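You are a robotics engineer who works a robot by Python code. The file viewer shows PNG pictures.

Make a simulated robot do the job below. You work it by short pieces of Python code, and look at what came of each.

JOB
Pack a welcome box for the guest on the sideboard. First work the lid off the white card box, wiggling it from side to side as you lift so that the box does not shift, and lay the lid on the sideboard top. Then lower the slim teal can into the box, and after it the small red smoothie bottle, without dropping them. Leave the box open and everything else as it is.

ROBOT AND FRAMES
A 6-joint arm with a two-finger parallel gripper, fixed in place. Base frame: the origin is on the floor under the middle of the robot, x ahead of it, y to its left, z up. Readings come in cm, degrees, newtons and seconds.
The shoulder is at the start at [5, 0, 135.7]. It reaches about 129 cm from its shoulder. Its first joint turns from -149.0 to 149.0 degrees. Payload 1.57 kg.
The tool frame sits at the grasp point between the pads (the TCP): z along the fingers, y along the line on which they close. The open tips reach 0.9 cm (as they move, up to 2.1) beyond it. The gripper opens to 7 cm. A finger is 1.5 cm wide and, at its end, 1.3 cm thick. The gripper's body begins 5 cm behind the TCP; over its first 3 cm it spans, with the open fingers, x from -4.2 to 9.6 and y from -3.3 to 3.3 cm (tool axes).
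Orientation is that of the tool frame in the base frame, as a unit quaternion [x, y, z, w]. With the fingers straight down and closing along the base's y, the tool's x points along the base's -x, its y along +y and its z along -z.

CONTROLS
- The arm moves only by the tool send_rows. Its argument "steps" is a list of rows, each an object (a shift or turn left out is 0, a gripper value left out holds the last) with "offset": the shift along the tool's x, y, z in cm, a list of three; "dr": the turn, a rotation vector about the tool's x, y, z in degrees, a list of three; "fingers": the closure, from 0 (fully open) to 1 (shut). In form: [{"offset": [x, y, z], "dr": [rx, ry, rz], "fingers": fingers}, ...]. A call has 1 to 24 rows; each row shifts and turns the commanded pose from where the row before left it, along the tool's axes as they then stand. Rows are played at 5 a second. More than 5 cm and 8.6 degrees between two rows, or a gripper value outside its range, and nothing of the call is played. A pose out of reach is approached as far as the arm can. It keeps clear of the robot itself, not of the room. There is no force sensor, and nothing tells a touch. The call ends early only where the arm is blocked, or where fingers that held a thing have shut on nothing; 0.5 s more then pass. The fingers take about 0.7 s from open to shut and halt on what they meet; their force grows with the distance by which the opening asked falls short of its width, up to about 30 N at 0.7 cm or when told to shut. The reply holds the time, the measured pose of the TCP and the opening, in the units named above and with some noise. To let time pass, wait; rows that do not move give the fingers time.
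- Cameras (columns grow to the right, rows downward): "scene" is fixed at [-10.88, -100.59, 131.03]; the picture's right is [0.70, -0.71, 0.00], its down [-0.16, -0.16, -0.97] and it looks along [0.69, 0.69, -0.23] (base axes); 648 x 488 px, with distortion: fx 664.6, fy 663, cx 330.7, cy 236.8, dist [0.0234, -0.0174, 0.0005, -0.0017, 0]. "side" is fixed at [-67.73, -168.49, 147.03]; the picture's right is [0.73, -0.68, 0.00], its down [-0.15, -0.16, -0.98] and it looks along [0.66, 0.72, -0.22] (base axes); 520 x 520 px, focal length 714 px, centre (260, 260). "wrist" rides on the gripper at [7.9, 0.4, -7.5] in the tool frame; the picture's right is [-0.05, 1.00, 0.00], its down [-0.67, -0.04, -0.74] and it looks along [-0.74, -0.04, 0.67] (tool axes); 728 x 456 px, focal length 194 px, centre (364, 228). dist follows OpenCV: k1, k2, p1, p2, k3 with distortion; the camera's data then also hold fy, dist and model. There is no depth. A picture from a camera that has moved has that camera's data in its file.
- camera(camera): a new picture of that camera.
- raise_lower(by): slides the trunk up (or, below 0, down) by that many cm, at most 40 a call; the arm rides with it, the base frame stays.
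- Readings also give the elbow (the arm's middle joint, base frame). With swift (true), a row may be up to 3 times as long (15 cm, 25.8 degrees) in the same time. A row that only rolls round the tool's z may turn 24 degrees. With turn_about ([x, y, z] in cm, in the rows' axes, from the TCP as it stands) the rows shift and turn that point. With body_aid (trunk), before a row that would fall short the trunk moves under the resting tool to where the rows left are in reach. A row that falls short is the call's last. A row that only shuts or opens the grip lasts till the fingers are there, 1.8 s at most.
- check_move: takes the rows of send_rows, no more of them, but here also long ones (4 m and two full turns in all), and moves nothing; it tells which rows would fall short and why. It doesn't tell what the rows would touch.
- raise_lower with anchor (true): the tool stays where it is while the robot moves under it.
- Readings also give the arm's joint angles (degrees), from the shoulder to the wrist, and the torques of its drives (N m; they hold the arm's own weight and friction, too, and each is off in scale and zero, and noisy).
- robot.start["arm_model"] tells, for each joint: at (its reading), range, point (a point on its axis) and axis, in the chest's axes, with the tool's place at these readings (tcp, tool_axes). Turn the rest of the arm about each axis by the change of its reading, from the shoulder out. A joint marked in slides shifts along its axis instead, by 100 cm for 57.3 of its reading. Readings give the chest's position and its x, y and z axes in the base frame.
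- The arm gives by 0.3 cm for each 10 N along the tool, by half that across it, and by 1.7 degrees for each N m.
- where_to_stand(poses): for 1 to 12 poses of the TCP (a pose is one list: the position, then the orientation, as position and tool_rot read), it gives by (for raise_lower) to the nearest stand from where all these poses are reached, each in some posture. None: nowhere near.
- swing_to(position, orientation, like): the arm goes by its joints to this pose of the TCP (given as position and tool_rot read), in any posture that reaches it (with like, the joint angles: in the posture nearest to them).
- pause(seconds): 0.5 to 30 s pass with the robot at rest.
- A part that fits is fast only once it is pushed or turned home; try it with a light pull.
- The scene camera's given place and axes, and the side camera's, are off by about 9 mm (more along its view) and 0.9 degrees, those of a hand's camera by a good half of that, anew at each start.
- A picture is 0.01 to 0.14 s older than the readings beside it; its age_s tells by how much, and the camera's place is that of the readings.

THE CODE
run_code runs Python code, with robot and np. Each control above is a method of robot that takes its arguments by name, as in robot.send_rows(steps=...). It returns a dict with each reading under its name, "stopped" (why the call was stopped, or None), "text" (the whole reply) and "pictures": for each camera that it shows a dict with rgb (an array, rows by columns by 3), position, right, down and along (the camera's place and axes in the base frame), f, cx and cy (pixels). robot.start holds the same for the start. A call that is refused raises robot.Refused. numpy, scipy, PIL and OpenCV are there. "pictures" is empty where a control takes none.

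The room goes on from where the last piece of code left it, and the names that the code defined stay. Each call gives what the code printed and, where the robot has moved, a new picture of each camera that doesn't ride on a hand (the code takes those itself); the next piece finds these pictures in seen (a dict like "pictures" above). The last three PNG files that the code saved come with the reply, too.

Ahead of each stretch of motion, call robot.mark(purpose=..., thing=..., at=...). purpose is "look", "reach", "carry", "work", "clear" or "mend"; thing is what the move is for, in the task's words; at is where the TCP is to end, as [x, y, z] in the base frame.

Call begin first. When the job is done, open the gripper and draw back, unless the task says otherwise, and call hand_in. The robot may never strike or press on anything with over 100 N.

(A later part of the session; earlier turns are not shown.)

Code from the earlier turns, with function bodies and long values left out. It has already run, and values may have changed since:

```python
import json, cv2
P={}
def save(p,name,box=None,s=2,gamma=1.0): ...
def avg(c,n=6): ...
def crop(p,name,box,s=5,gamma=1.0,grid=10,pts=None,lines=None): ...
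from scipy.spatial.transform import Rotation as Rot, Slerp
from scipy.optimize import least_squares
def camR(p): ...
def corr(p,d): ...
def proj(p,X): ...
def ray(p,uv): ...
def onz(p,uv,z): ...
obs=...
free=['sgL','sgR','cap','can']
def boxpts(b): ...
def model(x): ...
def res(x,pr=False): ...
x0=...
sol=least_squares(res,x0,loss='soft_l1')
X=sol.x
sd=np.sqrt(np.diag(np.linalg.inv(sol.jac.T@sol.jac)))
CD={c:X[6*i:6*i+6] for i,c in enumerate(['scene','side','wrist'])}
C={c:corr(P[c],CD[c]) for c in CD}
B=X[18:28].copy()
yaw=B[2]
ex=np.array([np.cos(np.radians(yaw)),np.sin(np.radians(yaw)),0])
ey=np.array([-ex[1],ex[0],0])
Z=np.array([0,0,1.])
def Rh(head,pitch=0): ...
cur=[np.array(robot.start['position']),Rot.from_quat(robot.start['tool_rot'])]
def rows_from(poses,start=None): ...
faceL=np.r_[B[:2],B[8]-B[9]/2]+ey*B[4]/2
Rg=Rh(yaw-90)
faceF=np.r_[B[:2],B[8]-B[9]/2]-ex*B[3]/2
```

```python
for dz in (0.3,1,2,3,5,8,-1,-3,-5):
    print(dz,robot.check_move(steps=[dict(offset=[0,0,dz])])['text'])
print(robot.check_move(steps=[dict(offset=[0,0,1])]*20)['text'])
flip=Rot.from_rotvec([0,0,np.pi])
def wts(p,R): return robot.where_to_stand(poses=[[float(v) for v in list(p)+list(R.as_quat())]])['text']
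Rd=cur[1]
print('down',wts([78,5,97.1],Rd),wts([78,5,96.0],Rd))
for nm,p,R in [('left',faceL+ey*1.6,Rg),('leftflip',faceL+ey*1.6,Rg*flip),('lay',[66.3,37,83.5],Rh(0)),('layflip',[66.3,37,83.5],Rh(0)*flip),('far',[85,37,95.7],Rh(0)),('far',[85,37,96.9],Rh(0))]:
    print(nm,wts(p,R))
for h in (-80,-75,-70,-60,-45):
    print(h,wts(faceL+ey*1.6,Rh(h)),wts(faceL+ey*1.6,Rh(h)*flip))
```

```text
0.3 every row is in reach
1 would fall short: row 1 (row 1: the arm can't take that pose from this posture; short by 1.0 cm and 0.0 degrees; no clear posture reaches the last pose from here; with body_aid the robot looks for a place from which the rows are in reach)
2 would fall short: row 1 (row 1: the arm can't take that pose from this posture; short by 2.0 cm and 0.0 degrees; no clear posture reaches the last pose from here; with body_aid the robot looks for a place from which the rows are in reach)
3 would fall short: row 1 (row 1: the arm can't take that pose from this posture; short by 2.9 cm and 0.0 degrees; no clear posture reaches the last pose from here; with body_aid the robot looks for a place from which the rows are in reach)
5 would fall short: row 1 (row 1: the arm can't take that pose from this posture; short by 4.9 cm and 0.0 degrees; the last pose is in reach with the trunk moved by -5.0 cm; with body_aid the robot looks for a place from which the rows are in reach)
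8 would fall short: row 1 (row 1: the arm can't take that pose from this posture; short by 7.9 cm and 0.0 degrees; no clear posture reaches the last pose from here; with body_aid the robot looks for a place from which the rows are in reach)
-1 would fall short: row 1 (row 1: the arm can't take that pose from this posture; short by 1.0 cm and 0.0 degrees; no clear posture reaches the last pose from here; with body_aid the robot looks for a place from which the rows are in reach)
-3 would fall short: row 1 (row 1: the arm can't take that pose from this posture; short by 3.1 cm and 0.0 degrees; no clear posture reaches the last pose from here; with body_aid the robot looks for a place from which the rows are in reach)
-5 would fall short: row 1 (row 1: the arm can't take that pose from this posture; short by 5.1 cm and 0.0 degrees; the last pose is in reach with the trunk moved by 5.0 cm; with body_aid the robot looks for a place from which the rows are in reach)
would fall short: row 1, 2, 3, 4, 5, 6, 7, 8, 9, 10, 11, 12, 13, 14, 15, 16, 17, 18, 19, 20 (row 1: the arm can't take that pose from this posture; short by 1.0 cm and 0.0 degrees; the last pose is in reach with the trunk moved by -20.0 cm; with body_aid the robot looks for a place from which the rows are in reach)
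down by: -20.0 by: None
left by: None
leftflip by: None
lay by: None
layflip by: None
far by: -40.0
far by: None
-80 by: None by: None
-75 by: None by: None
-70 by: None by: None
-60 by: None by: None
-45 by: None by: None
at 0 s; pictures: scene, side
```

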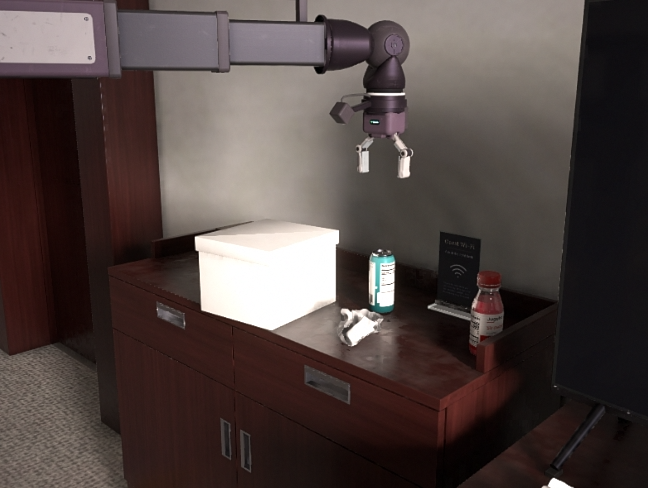

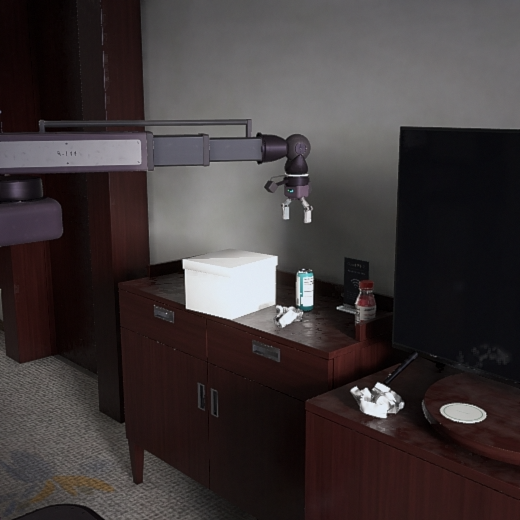

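```python
LW=18.61
def wc(p,R): return p-R.apply([0,0,LW])
def tcp(w,R): return w+R.apply([0,0,LW])
def path_w(p0,R0,w1,R1,n):
    w0=wc(p0,R0); w1=np.r_[w1[:2],w0[2]]; S=Slerp([0,1],Rot.concatenate([R0,R1]))
    return [(tcp(w0+(w1-w0)*t,S(t)),S(t)) for t in np.linspace(0,1,n+1)[1:]]
for nm,p,R in [('left',faceL+ey*1.6,Rg),('leftpre',faceL+ey*6,Rg),('leftflip',faceL+ey*1.6,Rg*flip),('lay',np.array([66.3,37,83.5]),Rh(0)),('layback',np.array([60,37,83.5]),Rh(0)),('front',faceF-ex*1.6,Rh(yaw))]:
    q=p.copy(); q[2]=95.72
    print(nm,wts(q,R),robot.check_move(steps=rows_from(path_w(*cur,wc(p,R),R,16)))['text'])
print(wts([66.3,37,80.72],Rh(0)))
crop(P['side'],'a.png',(0,90,330,330),4,0.5,grid=20)
```

```text
left by: -40.0 would fall short: row 16 (row 16: the arm can't take that pose from this posture; short by 3.6 cm and 4.0 degrees; another posture of the arm reaches the last pose; with body_aid the robot looks for a place from which the rows are in reach)
leftpre by: -40.0 would fall short: row 16 (row 16: the arm can't take that pose from this posture; short by 3.7 cm and 4.0 degrees; another posture of the arm reaches the last pose; with body_aid the robot looks for a place from which the rows are in reach)
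leftflip by: -40.0 would fall short: row 16 (row 16: joint 6 at its end (1 is at the shoulder); short by 3.2 cm and 9.0 degrees; another posture of the arm reaches the last pose; with body_aid the robot looks for a place from which the rows are in reach)
lay by: -40.0 every row is in reach
layback by: -40.0 would fall short: row 10, 11, 12, 13, 14, 15 (row 10: joint 2, 3 at its end (1 is at the shoulder); short by 5.0 cm and 8.0 degrees; another posture of the arm reaches the last pose; with body_aid the robot looks for a place from which the rows are in reach)
front by: None would fall short: row 12, 13, 14, 15, 16 (row 12: joint 2, 3 at its end (1 is at the shoulder); short by 1.2 cm and 3.0 degrees; no clear posture reaches the last pose from here; with body_aid the robot looks for a place from which the rows are in reach)
by: None
at 0 s; pictures: scene, side, a.png
```

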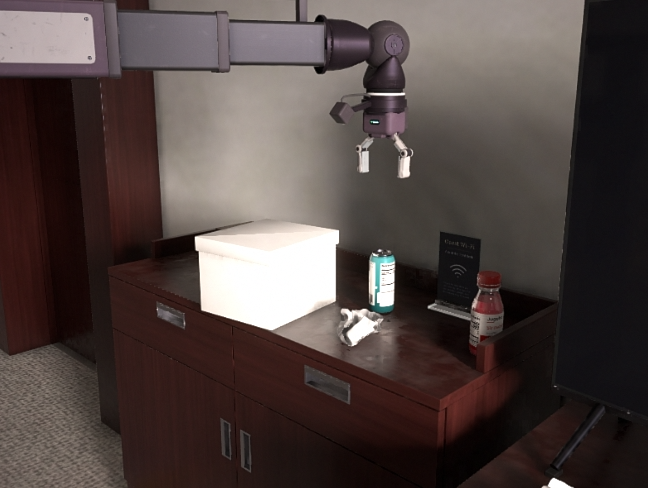

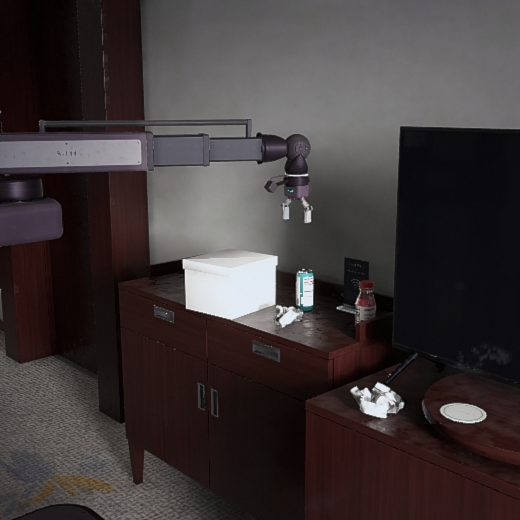

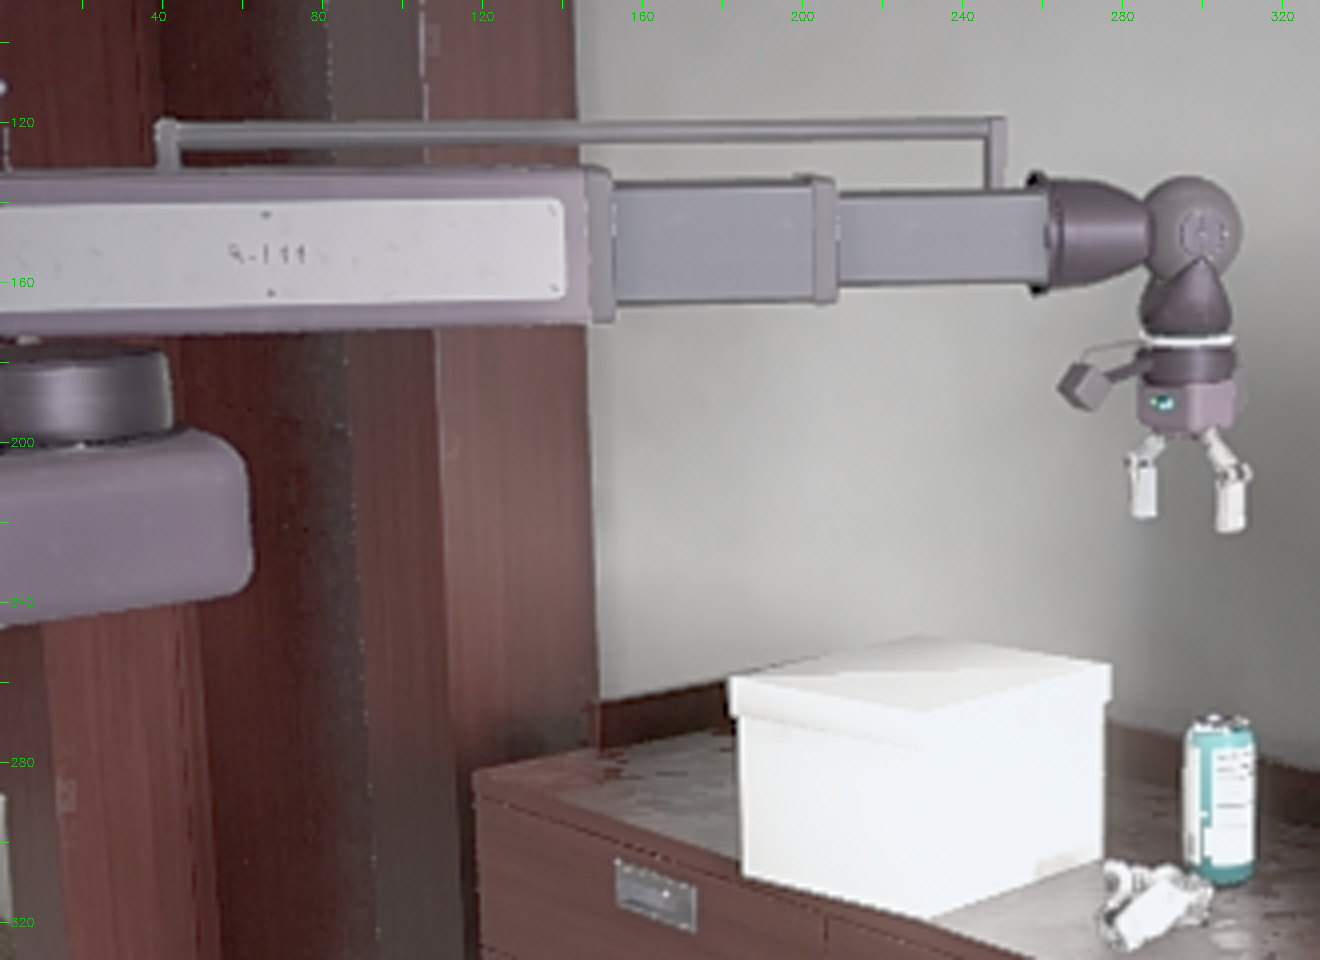

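```python
def j6(p,R):
    w=wc(p,R); a=np.r_[w[0]-5,w[1],0]; r=np.linalg.norm(a); a/=r
    return round(r,1),round(float(np.degrees(np.arccos(a@R.apply([0,0,1])))),1)
for z in (90.72,85.72,80.72,75.72): print(z,wts([66.3,37,z],Rh(0)),wts([86.3,37,z],Rh(0)))
for h in (yaw-90,-79,-77,-74):
  for dx in (0,4):
    p=faceL+ey*1.6+ex*dx; R=Rh(h)
    pp=path_w(*cur,wc(p,R),R,22); pp+= [pp[-1]]*2
    print(round(h,1),dx,j6(p,R),robot.check_move(steps=rows_from(pp))['text'])
```

```text
90.72 by: None by: None
85.72 by: -50.0 by: -50.0
80.72 by: None by: None
75.72 by: -60.0 by: -60.0
-81.6 0 (np.float64(77.6), 109.0) would fall short: row 16 (row 16: the arm can't take that pose from this posture; short by 1.1 cm and 1.0 degrees; another posture of the arm reaches the last pose; with body_aid the robot looks for a place from which the rows are in reach)
-81.6 4 (np.float64(81.4), 108.1) every row is in reach
-79 0 (np.float64(76.8), 106.6) every row is in reach
-79 4 (np.float64(80.6), 105.7) every row is in reach
-77 0 (np.float64(76.2), 104.7) every row is in reach
-77 4 (np.float64(80.0), 103.8) every row is in reach
-74 0 (np.float64(75.2), 101.9) every row is in reach
-74 4 (np.float64(79.0), 100.9) every row is in reach
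at 0 s; pictures: scene, side
```

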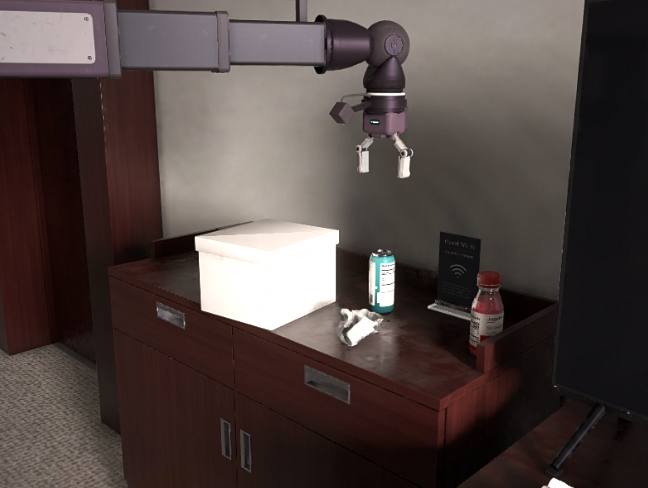

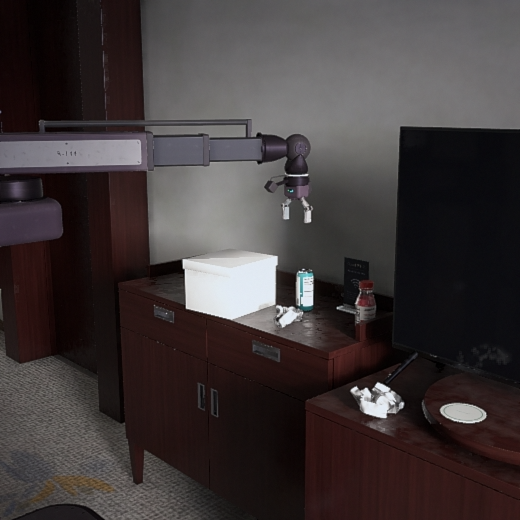

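```python
LOG=[]
def upd(r,pr=True):
    global last
    last=r; LOG.append(r)
    cur[0]=np.array(r['position'],float); cur[1]=Rot.from_quat(r['tool_rot'])
    if pr:
        M=cur[1].as_matrix()
        print('t',r['time_s'],'stop',r['stopped'],'p',cur[0],'z',M[:,2].round(3).tolist(),'x',M[:,0].round(3).tolist(),'open',r['opening'],'q',r['joint angles'],'tau',r['joint torques'],'chest',r['chest position'][2])
    return r
def ease(n,a=0.25):
    t=(np.arange(n)+.5)/n; v=np.minimum(1,np.minimum(t,1-t)/a); v=np.sin(v*np.pi/2); return np.cumsum(v)/v.sum()
def path_e(p0,R0,w1,R1,n,f0=None,f1=None):
    w0=wc(p0,R0); w1=np.r_[w1[:2],w0[2]]; S=Slerp([0,1],Rot.concatenate([R0,R1]))
    return [(tcp(w0+(w1-w0)*t,S(t)),S(t),f1) for t in np.clip(ease(n),0,1)]
pre=faceL+ey*5.5
pp=path_e(*cur,wc(pre,Rg),Rg,20,f1=0.33)
rows=rows_from(pp)
print(max(np.linalg.norm(r['offset']) for r in rows),max(np.linalg.norm(r['dr']) for r in rows))
ck=robot.check_move(steps=rows)['text']; print(ck)
if ck.startswith('every'):
    robot.mark(purpose='reach',thing='lid of the white card box',at=[float(v) for v in pre])
    upd(robot.send_rows(steps=rows)); print(pp[-1][0])
    W1=avg('wrist'); save(W1,'a.png',None,2,0.7)
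```

```text
4.383395684004586 5.508495161996074
would fall short: row 16 (row 16: the arm can't take that pose from this posture; short by 2.3 cm and 2.0 degrees; another posture of the arm reaches the last pose; with body_aid the robot looks for a place from which the rows are in reach)
at 0 s; pictures: scene, side
```

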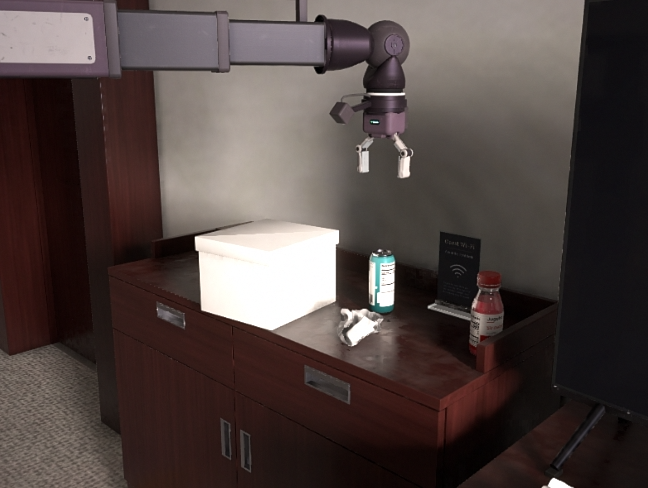

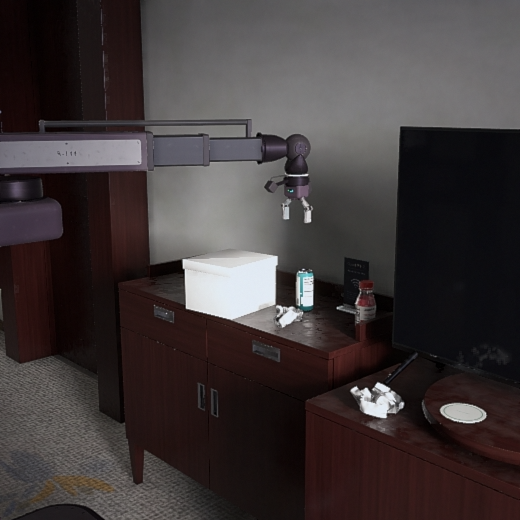

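```python
for n in (10,14,15,17,18,19,21,22,24):
    pp=path_e(*cur,wc(pre,Rg),Rg,n,f1=0.33); rows=rows_from(pp)
    print(n,round(max(np.linalg.norm(r['offset']) for r in rows),2),j6(*pp[min(15,n-1)][:2]),robot.check_move(steps=rows)['text'])
```

```text
10 8.66 (np.float64(79.0), 111.7) would fall short: row 9 (row 9: the arm can't take that pose from this posture; short by 5.1 cm and 5.0 degrees; another posture of the arm reaches the last pose; with body_aid the robot looks for a place from which the rows are in reach)
14 6.21 (np.float64(79.0), 111.7) every row is in reach
15 5.84 (np.float64(79.0), 111.7) every row is in reach
17 5.09 (np.float64(78.4), 111.2) every row is in reach
18 4.84 (np.float64(77.2), 109.9) would fall short: row 16 (row 16: the arm can't take that pose from this posture; short by 1.1 cm and 1.0 degrees; another posture of the arm reaches the last pose; with body_aid the robot looks for a place from which the rows are in reach)
19 4.61 (np.float64(75.5), 107.9) would fall short: row 16 (row 16: the arm can't take that pose from this posture; short by 1.2 cm and 1.0 degrees; another posture of the arm reaches the last pose; with body_aid the robot looks for a place from which the rows are in reach)
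21 4.15 (np.float64(72.4), 103.4) would fall short: row 16 (row 16: the arm can't take that pose from this posture; short by 1.1 cm and 1.0 degrees; another posture of the arm reaches the last pose; with body_aid the robot looks for a place from which the rows are in reach)
22 3.96 (np.float64(71.1), 101.1) would fall short: row 16, 19 (row 16: the arm can't take that pose from this posture; short by 2.0 cm and 2.0 degrees; another posture of the arm reaches the last pose; with body_aid the robot looks for a place from which the rows are in reach)
24 3.66 (np.float64(69.2), 97.2) every row is in reach
at 0 s; pictures: scene, side
```

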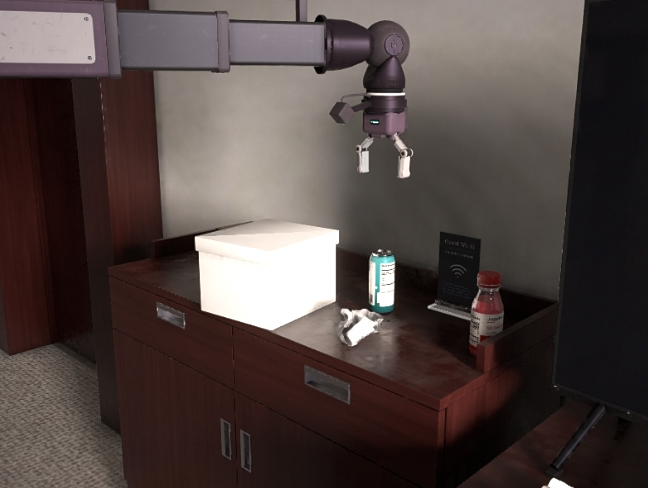

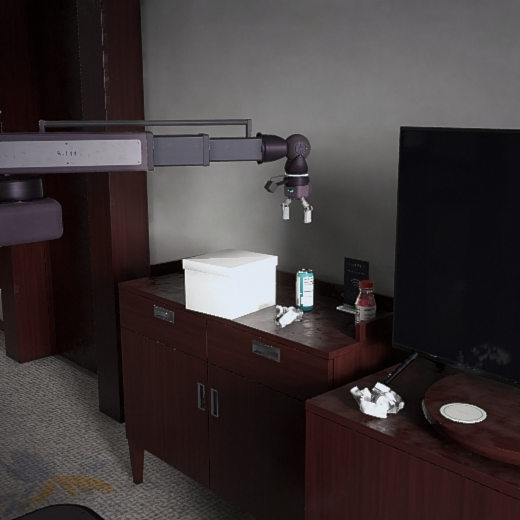

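```python
pp=path_e(*cur,wc(pre,Rg),Rg,24,f1=0.33); rows=rows_from(pp)
robot.mark(purpose='reach',thing='lid of the white card box',at=[float(v) for v in pre])
upd(robot.send_rows(steps=rows)); print(pp[-1][0]); print(last['text'])
W1=avg('wrist'); save(W1,'a.png',None,2,0.7)
S1={c:avg(c) for c in ('scene','side')}; r1=last
```

```text
t 5.2 stop None p [ 75.95  21.28 135.75] z [0.138, -0.99, -0.0] x [-0.99, -0.138, 0.0] open 4.67 q [-30.1, 0.0, 8.9, 8.9, -90.0, -112.1, 0.0] tau [-0.2, 0.09, -0.22, -0.36, -1.27, 0.0, -0.06] chest 135.74
[ 76.06  21.18 135.71]
time_s: 5.2
position: [75.95, 21.28, 135.75]
tool_rot: [0.049, -0.705, 0.705, -0.049]
opening: 4.67
joint angles: [-30.1, 0.0, 8.9, 8.9, -90.0, -112.1, 0.0]
joint torques: [-0.2, 0.09, -0.22, -0.36, -1.27, 0.0, -0.06]
elbow: [64.79, 34.69, 135.64]
joints allow a turn about the tool's z of: [170.0, -170.0]
trunk travel left (down, up): [-85.2, 11.8]
chest position: [-0.04, 0.01, 135.74]
chest axes: [[1.0, 0.0, 0.0], [0.0, 1.0, 0.0], [0.0, 0.0, 1.0]]
at 5 s; pictures: scene, side, a.png
```

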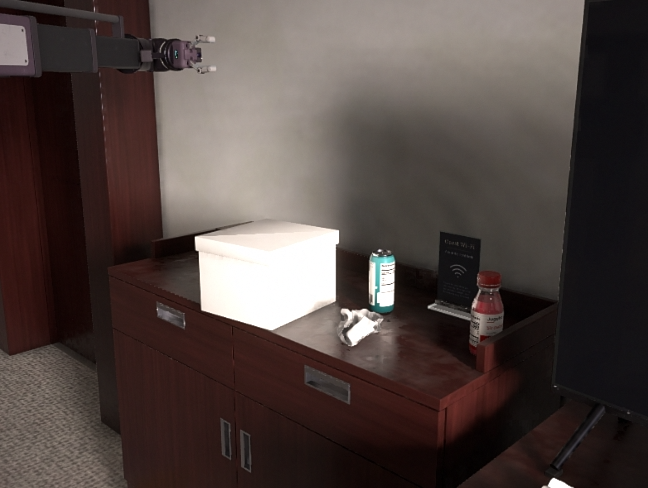

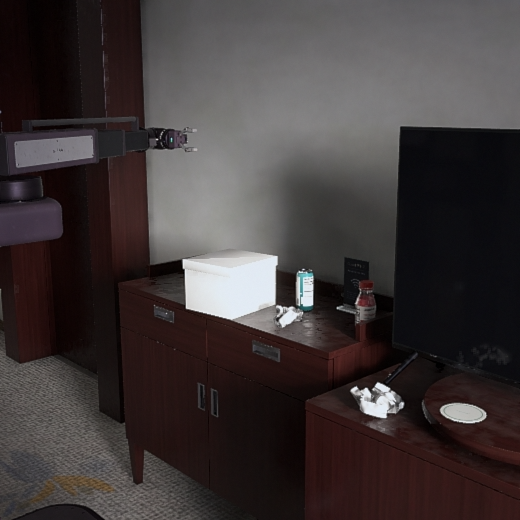

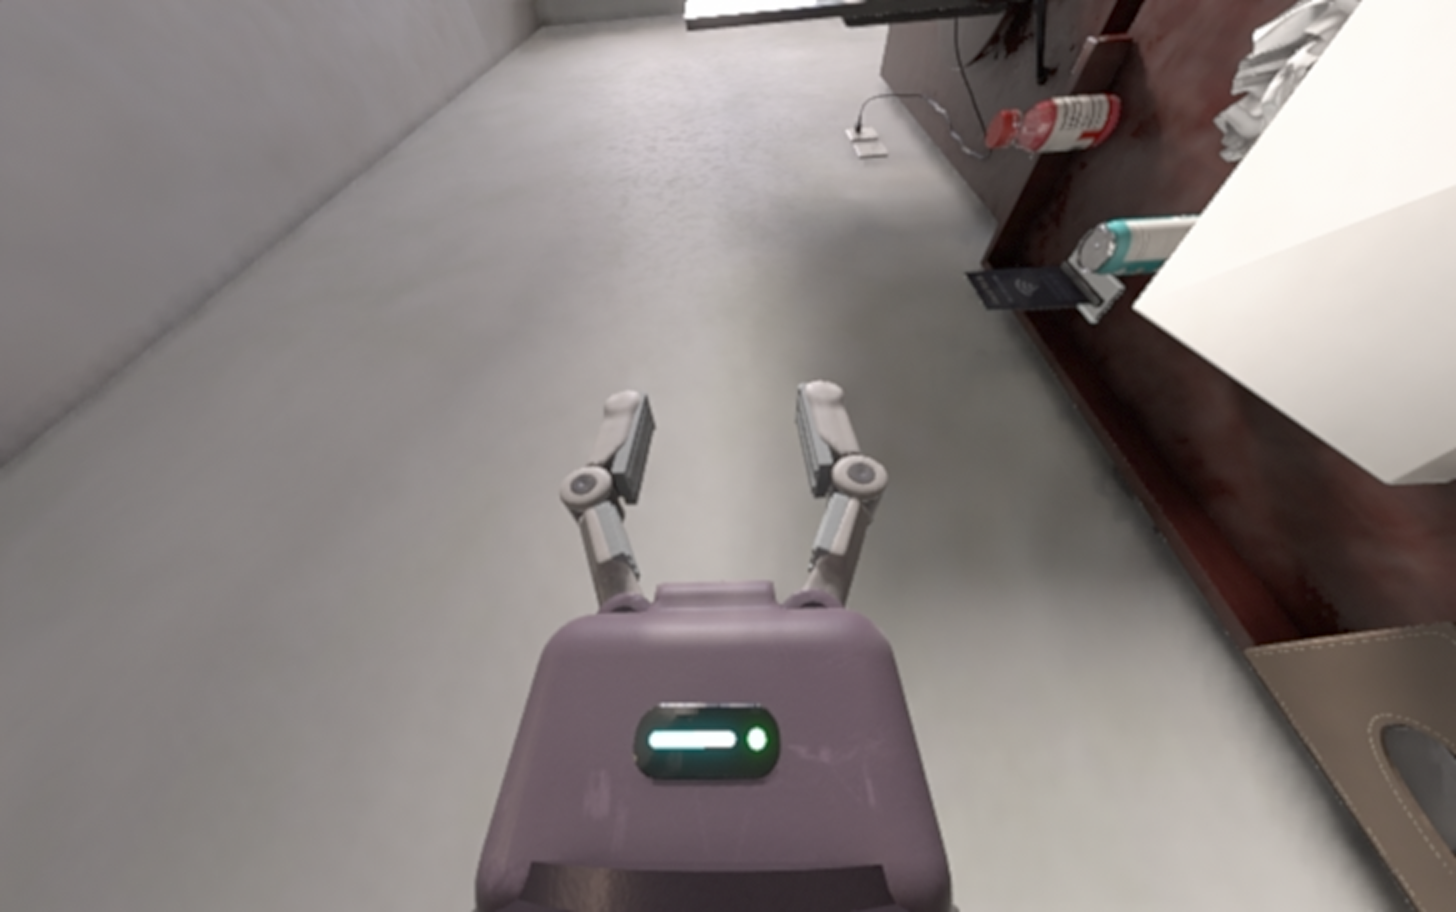

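```python
upd(robot.raise_lower(by=-30)); r2=last
W2=avg('wrist'); save(W2,'a.png',None,2,0.7)
S2={c:avg(c) for c in ('scene','side')}
crop(W1,'b.png',(460,20,728,260),5,0.8)
crop(S2['scene'],'c.png',(110,140,250,260),8,0.7)
```

```text
t 9.0 stop None p [ 76.08  21.09 105.75] z [0.14, -0.99, 0.002] x [-0.99, -0.14, -0.001] open 4.67 q [-30.1, 0.0, 8.9, 8.9, -90.1, -112.0, 0.0] tau [-0.18, 0.08, 0.1, -0.02, -1.12, 0.02, 0.02] chest 105.6
at 9 s; pictures: scene, side, a.png, b.png, c.png
```

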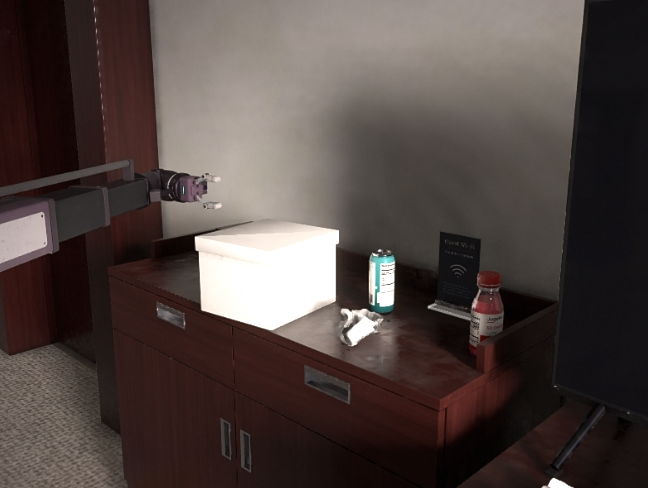

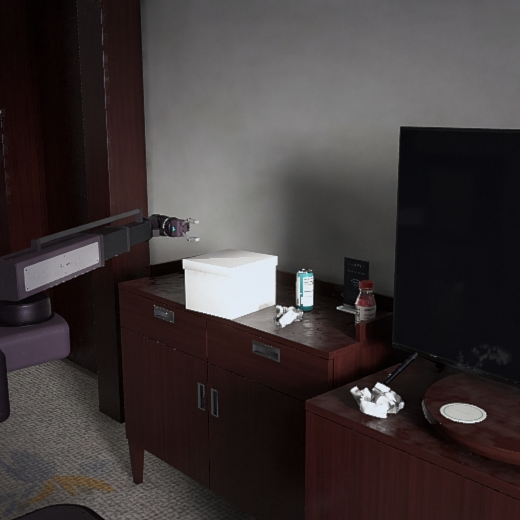

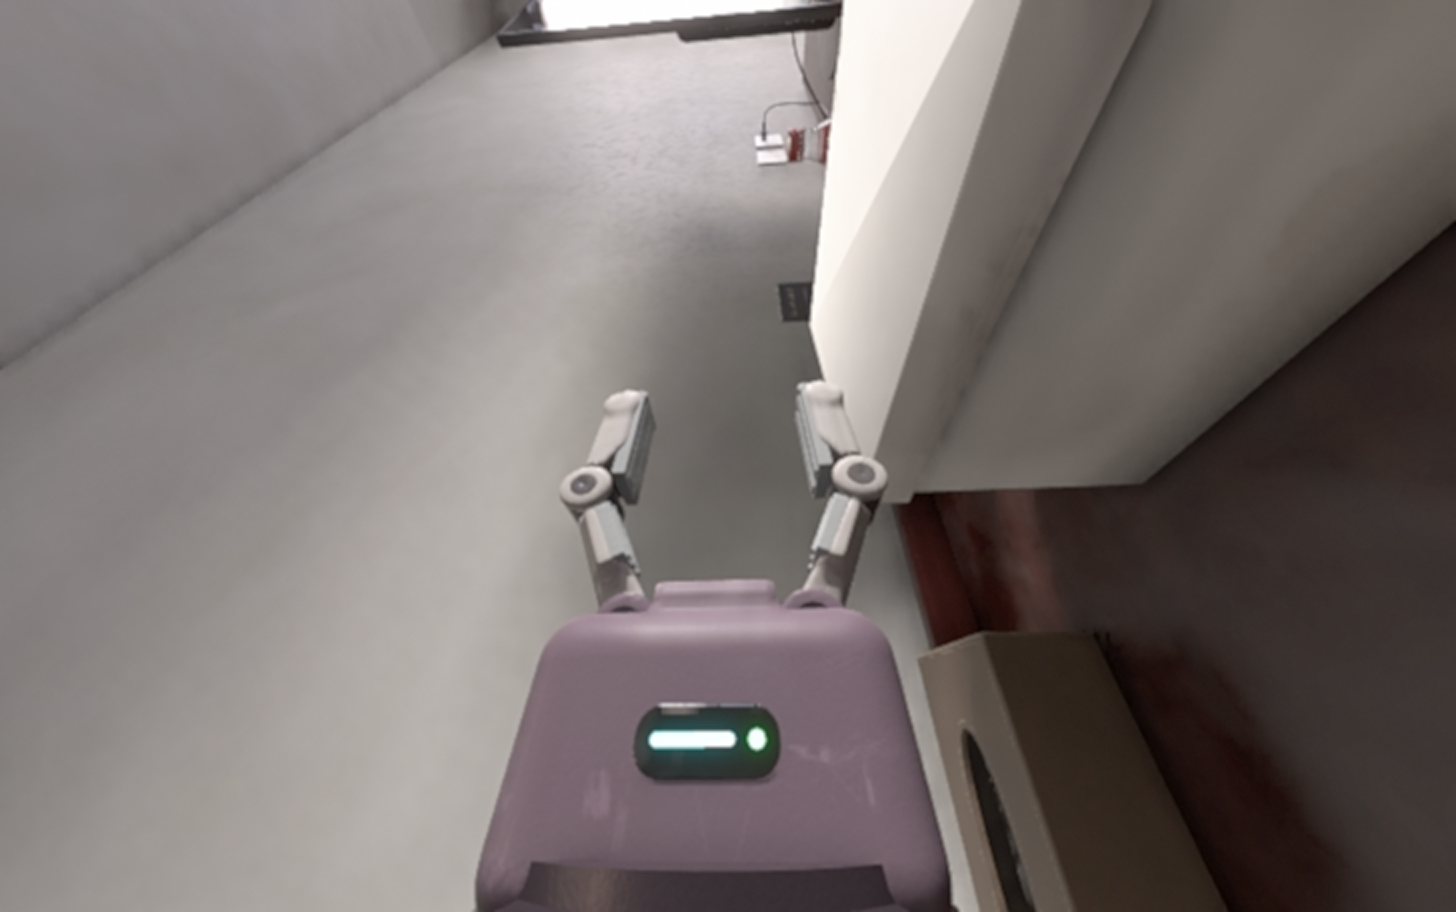

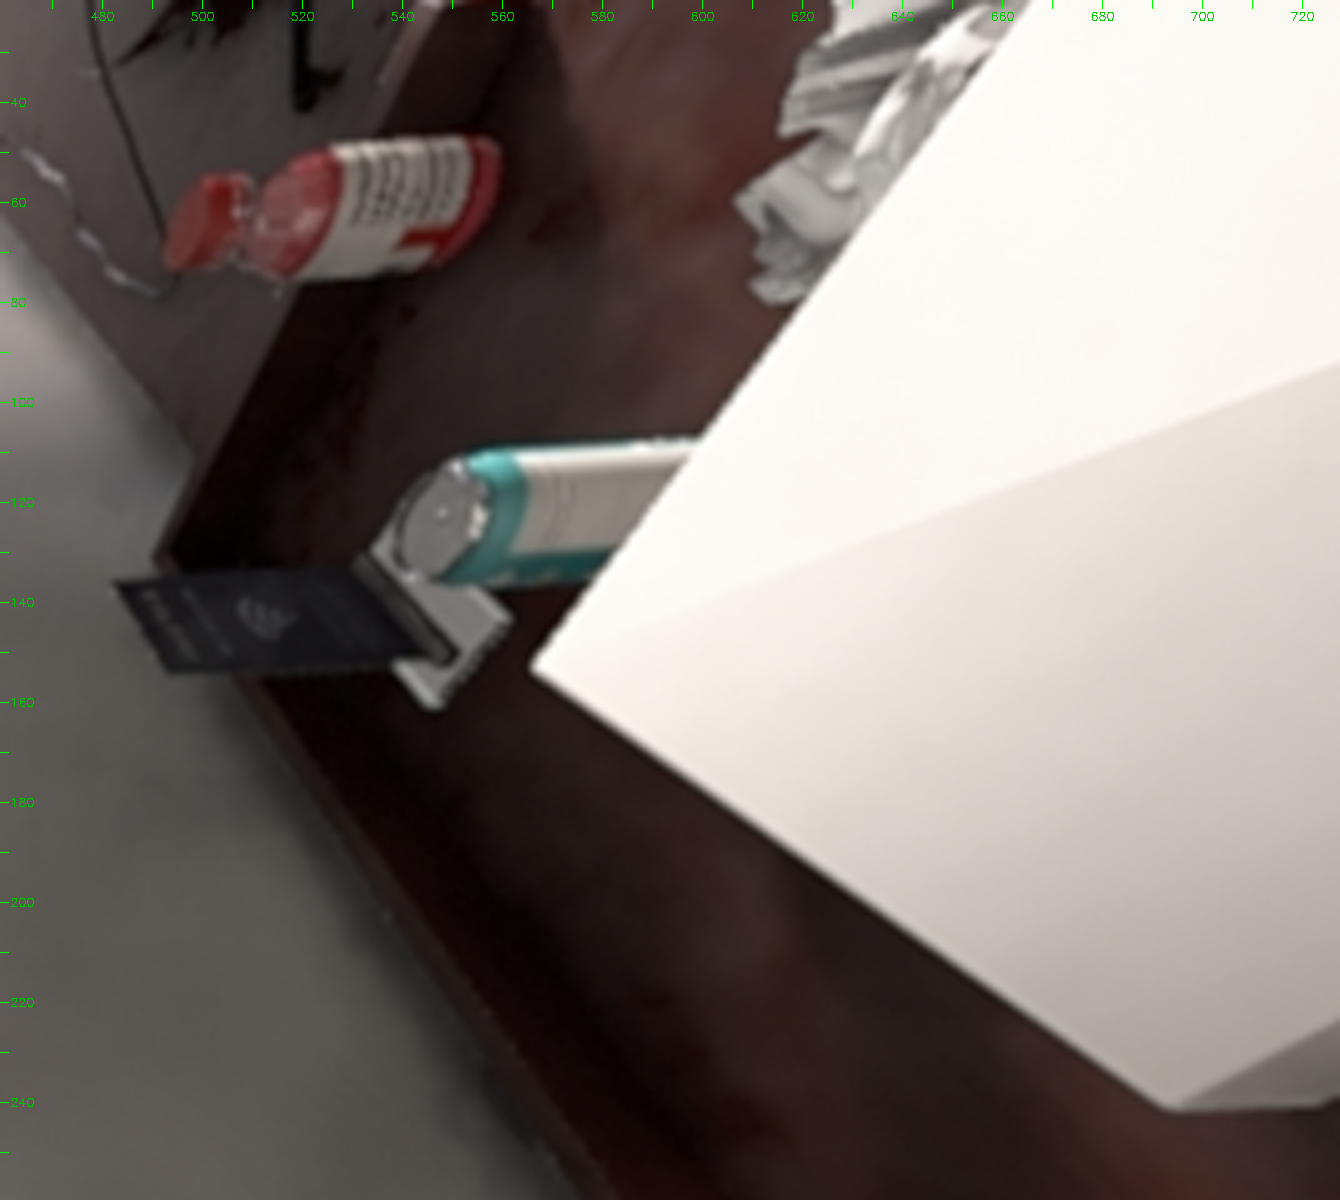

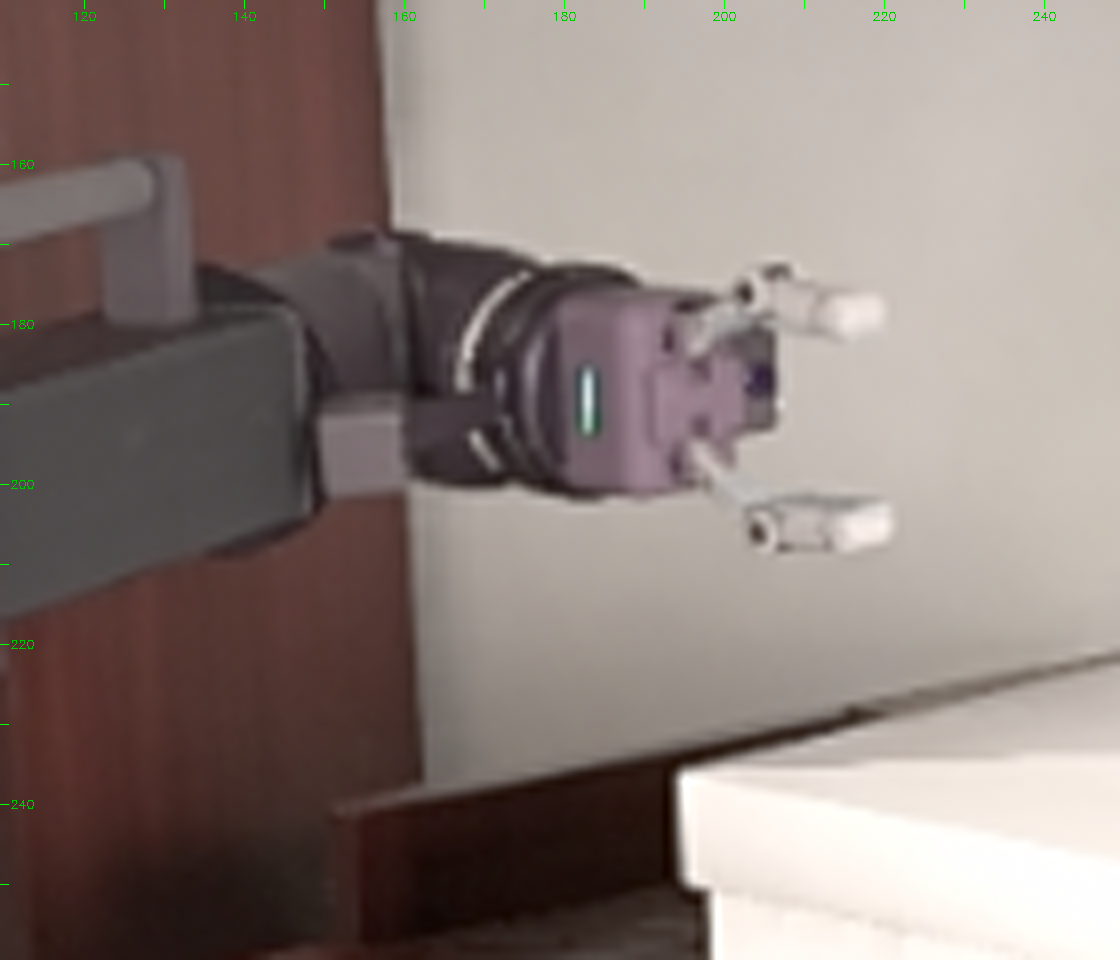

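```python
from scipy.ndimage import map_coordinates, gaussian_filter
def edge(p,a,b,w=4,n=25,sign=0):
    g=gaussian_filter(p['rgb'].mean(2),0.6); a=np.array(a,float); b=np.array(b,float)
    d=(b-a)/np.linalg.norm(b-a); nr=np.array([-d[1],d[0]]); s=np.arange(-w,w+.01,.1); out=[]
    for t in np.linspace(0,1,n):
        c=a+(b-a)*t
        v=np.mean([map_coordinates(g,[(c+k*d)[1]+s*nr[1],(c+k*d)[0]+s*nr[0]],order=3,mode='nearest') for k in (-1,0,1)],0)
        gr=np.gradient(v); gr=np.abs(gr) if sign==0 else gr*sign
        out.append(c+nr*s[np.argmax(gr)])
    out=np.array(out); tt=(out-a)@d; ss=(out-a)@nr
    f=least_squares(lambda k:k[0]+k[1]*tt-ss,[0,0],loss='cauchy',f_scale=0.3)
    L=np.linalg.norm(b-a); return a+nr*f.x[0], b+nr*(f.x[0]+f.x[1]*L), round(float(np.median(np.abs(f.fun))),2)
E2=[('lFL','lBL',edge(W2,(509,4),(441,218))),('sFL','sBL',edge(W2,(575,4),(490,180))),('bFL','bBL',edge(W2,(724,114),(577,237))),('lFR','lBR',edge(W2,(421,5),(405.5,158)))]
for e in E2: print(e)
crop(W2,'a.png',(380,130,600,340),5,0.7,lines=[e[2][:2] for e in E2])
crop(W1,'b.png',(265,180,455,320),7,0.8)
crop(P['wrist'],'c.png',(240,180,480,320),6,0.8)
for W,r in ((P['wrist'],robot.start),(W1,r1),(W2,r2)):
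    R=Rot.from_quat(r['tool_rot']); print(R.inv().apply(W['position']-r['position']),R.inv().apply(camR(W).T).round(4).tolist())
```

```text
('lFL', 'lBL', (array([508.75,   3.92]), array([439.79, 217.61]), 0.03))
('sFL', 'sBL', (array([574.4 ,   3.71]), array([488.33, 179.19]), 0.06))
('bFL', 'bBL', (array([723.09, 112.92]), array([576.54, 236.46]), 0.03))
('lFR', 'lBR', (array([421.01,   5.  ]), array([404.82, 157.93]), 0.11))
[ 8.    0.31 -7.55] [[-0.0548, 0.9985, -0.0001], [-0.6661, -0.0366, -0.745], [-0.7439, -0.0408, 0.6671]]
[ 7.96  0.52 -7.41] [[-0.0533, 0.9986, 0.0004], [-0.6651, -0.0352, -0.7459], [-0.7449, -0.04, 0.666]]
[ 8.07  0.4  -7.56] [[-0.0512, 0.9987, 0.0007], [-0.6663, -0.0337, -0.7449], [-0.7439, -0.0386, 0.6671]]
at 9 s; pictures: a.png, b.png, c.png
```

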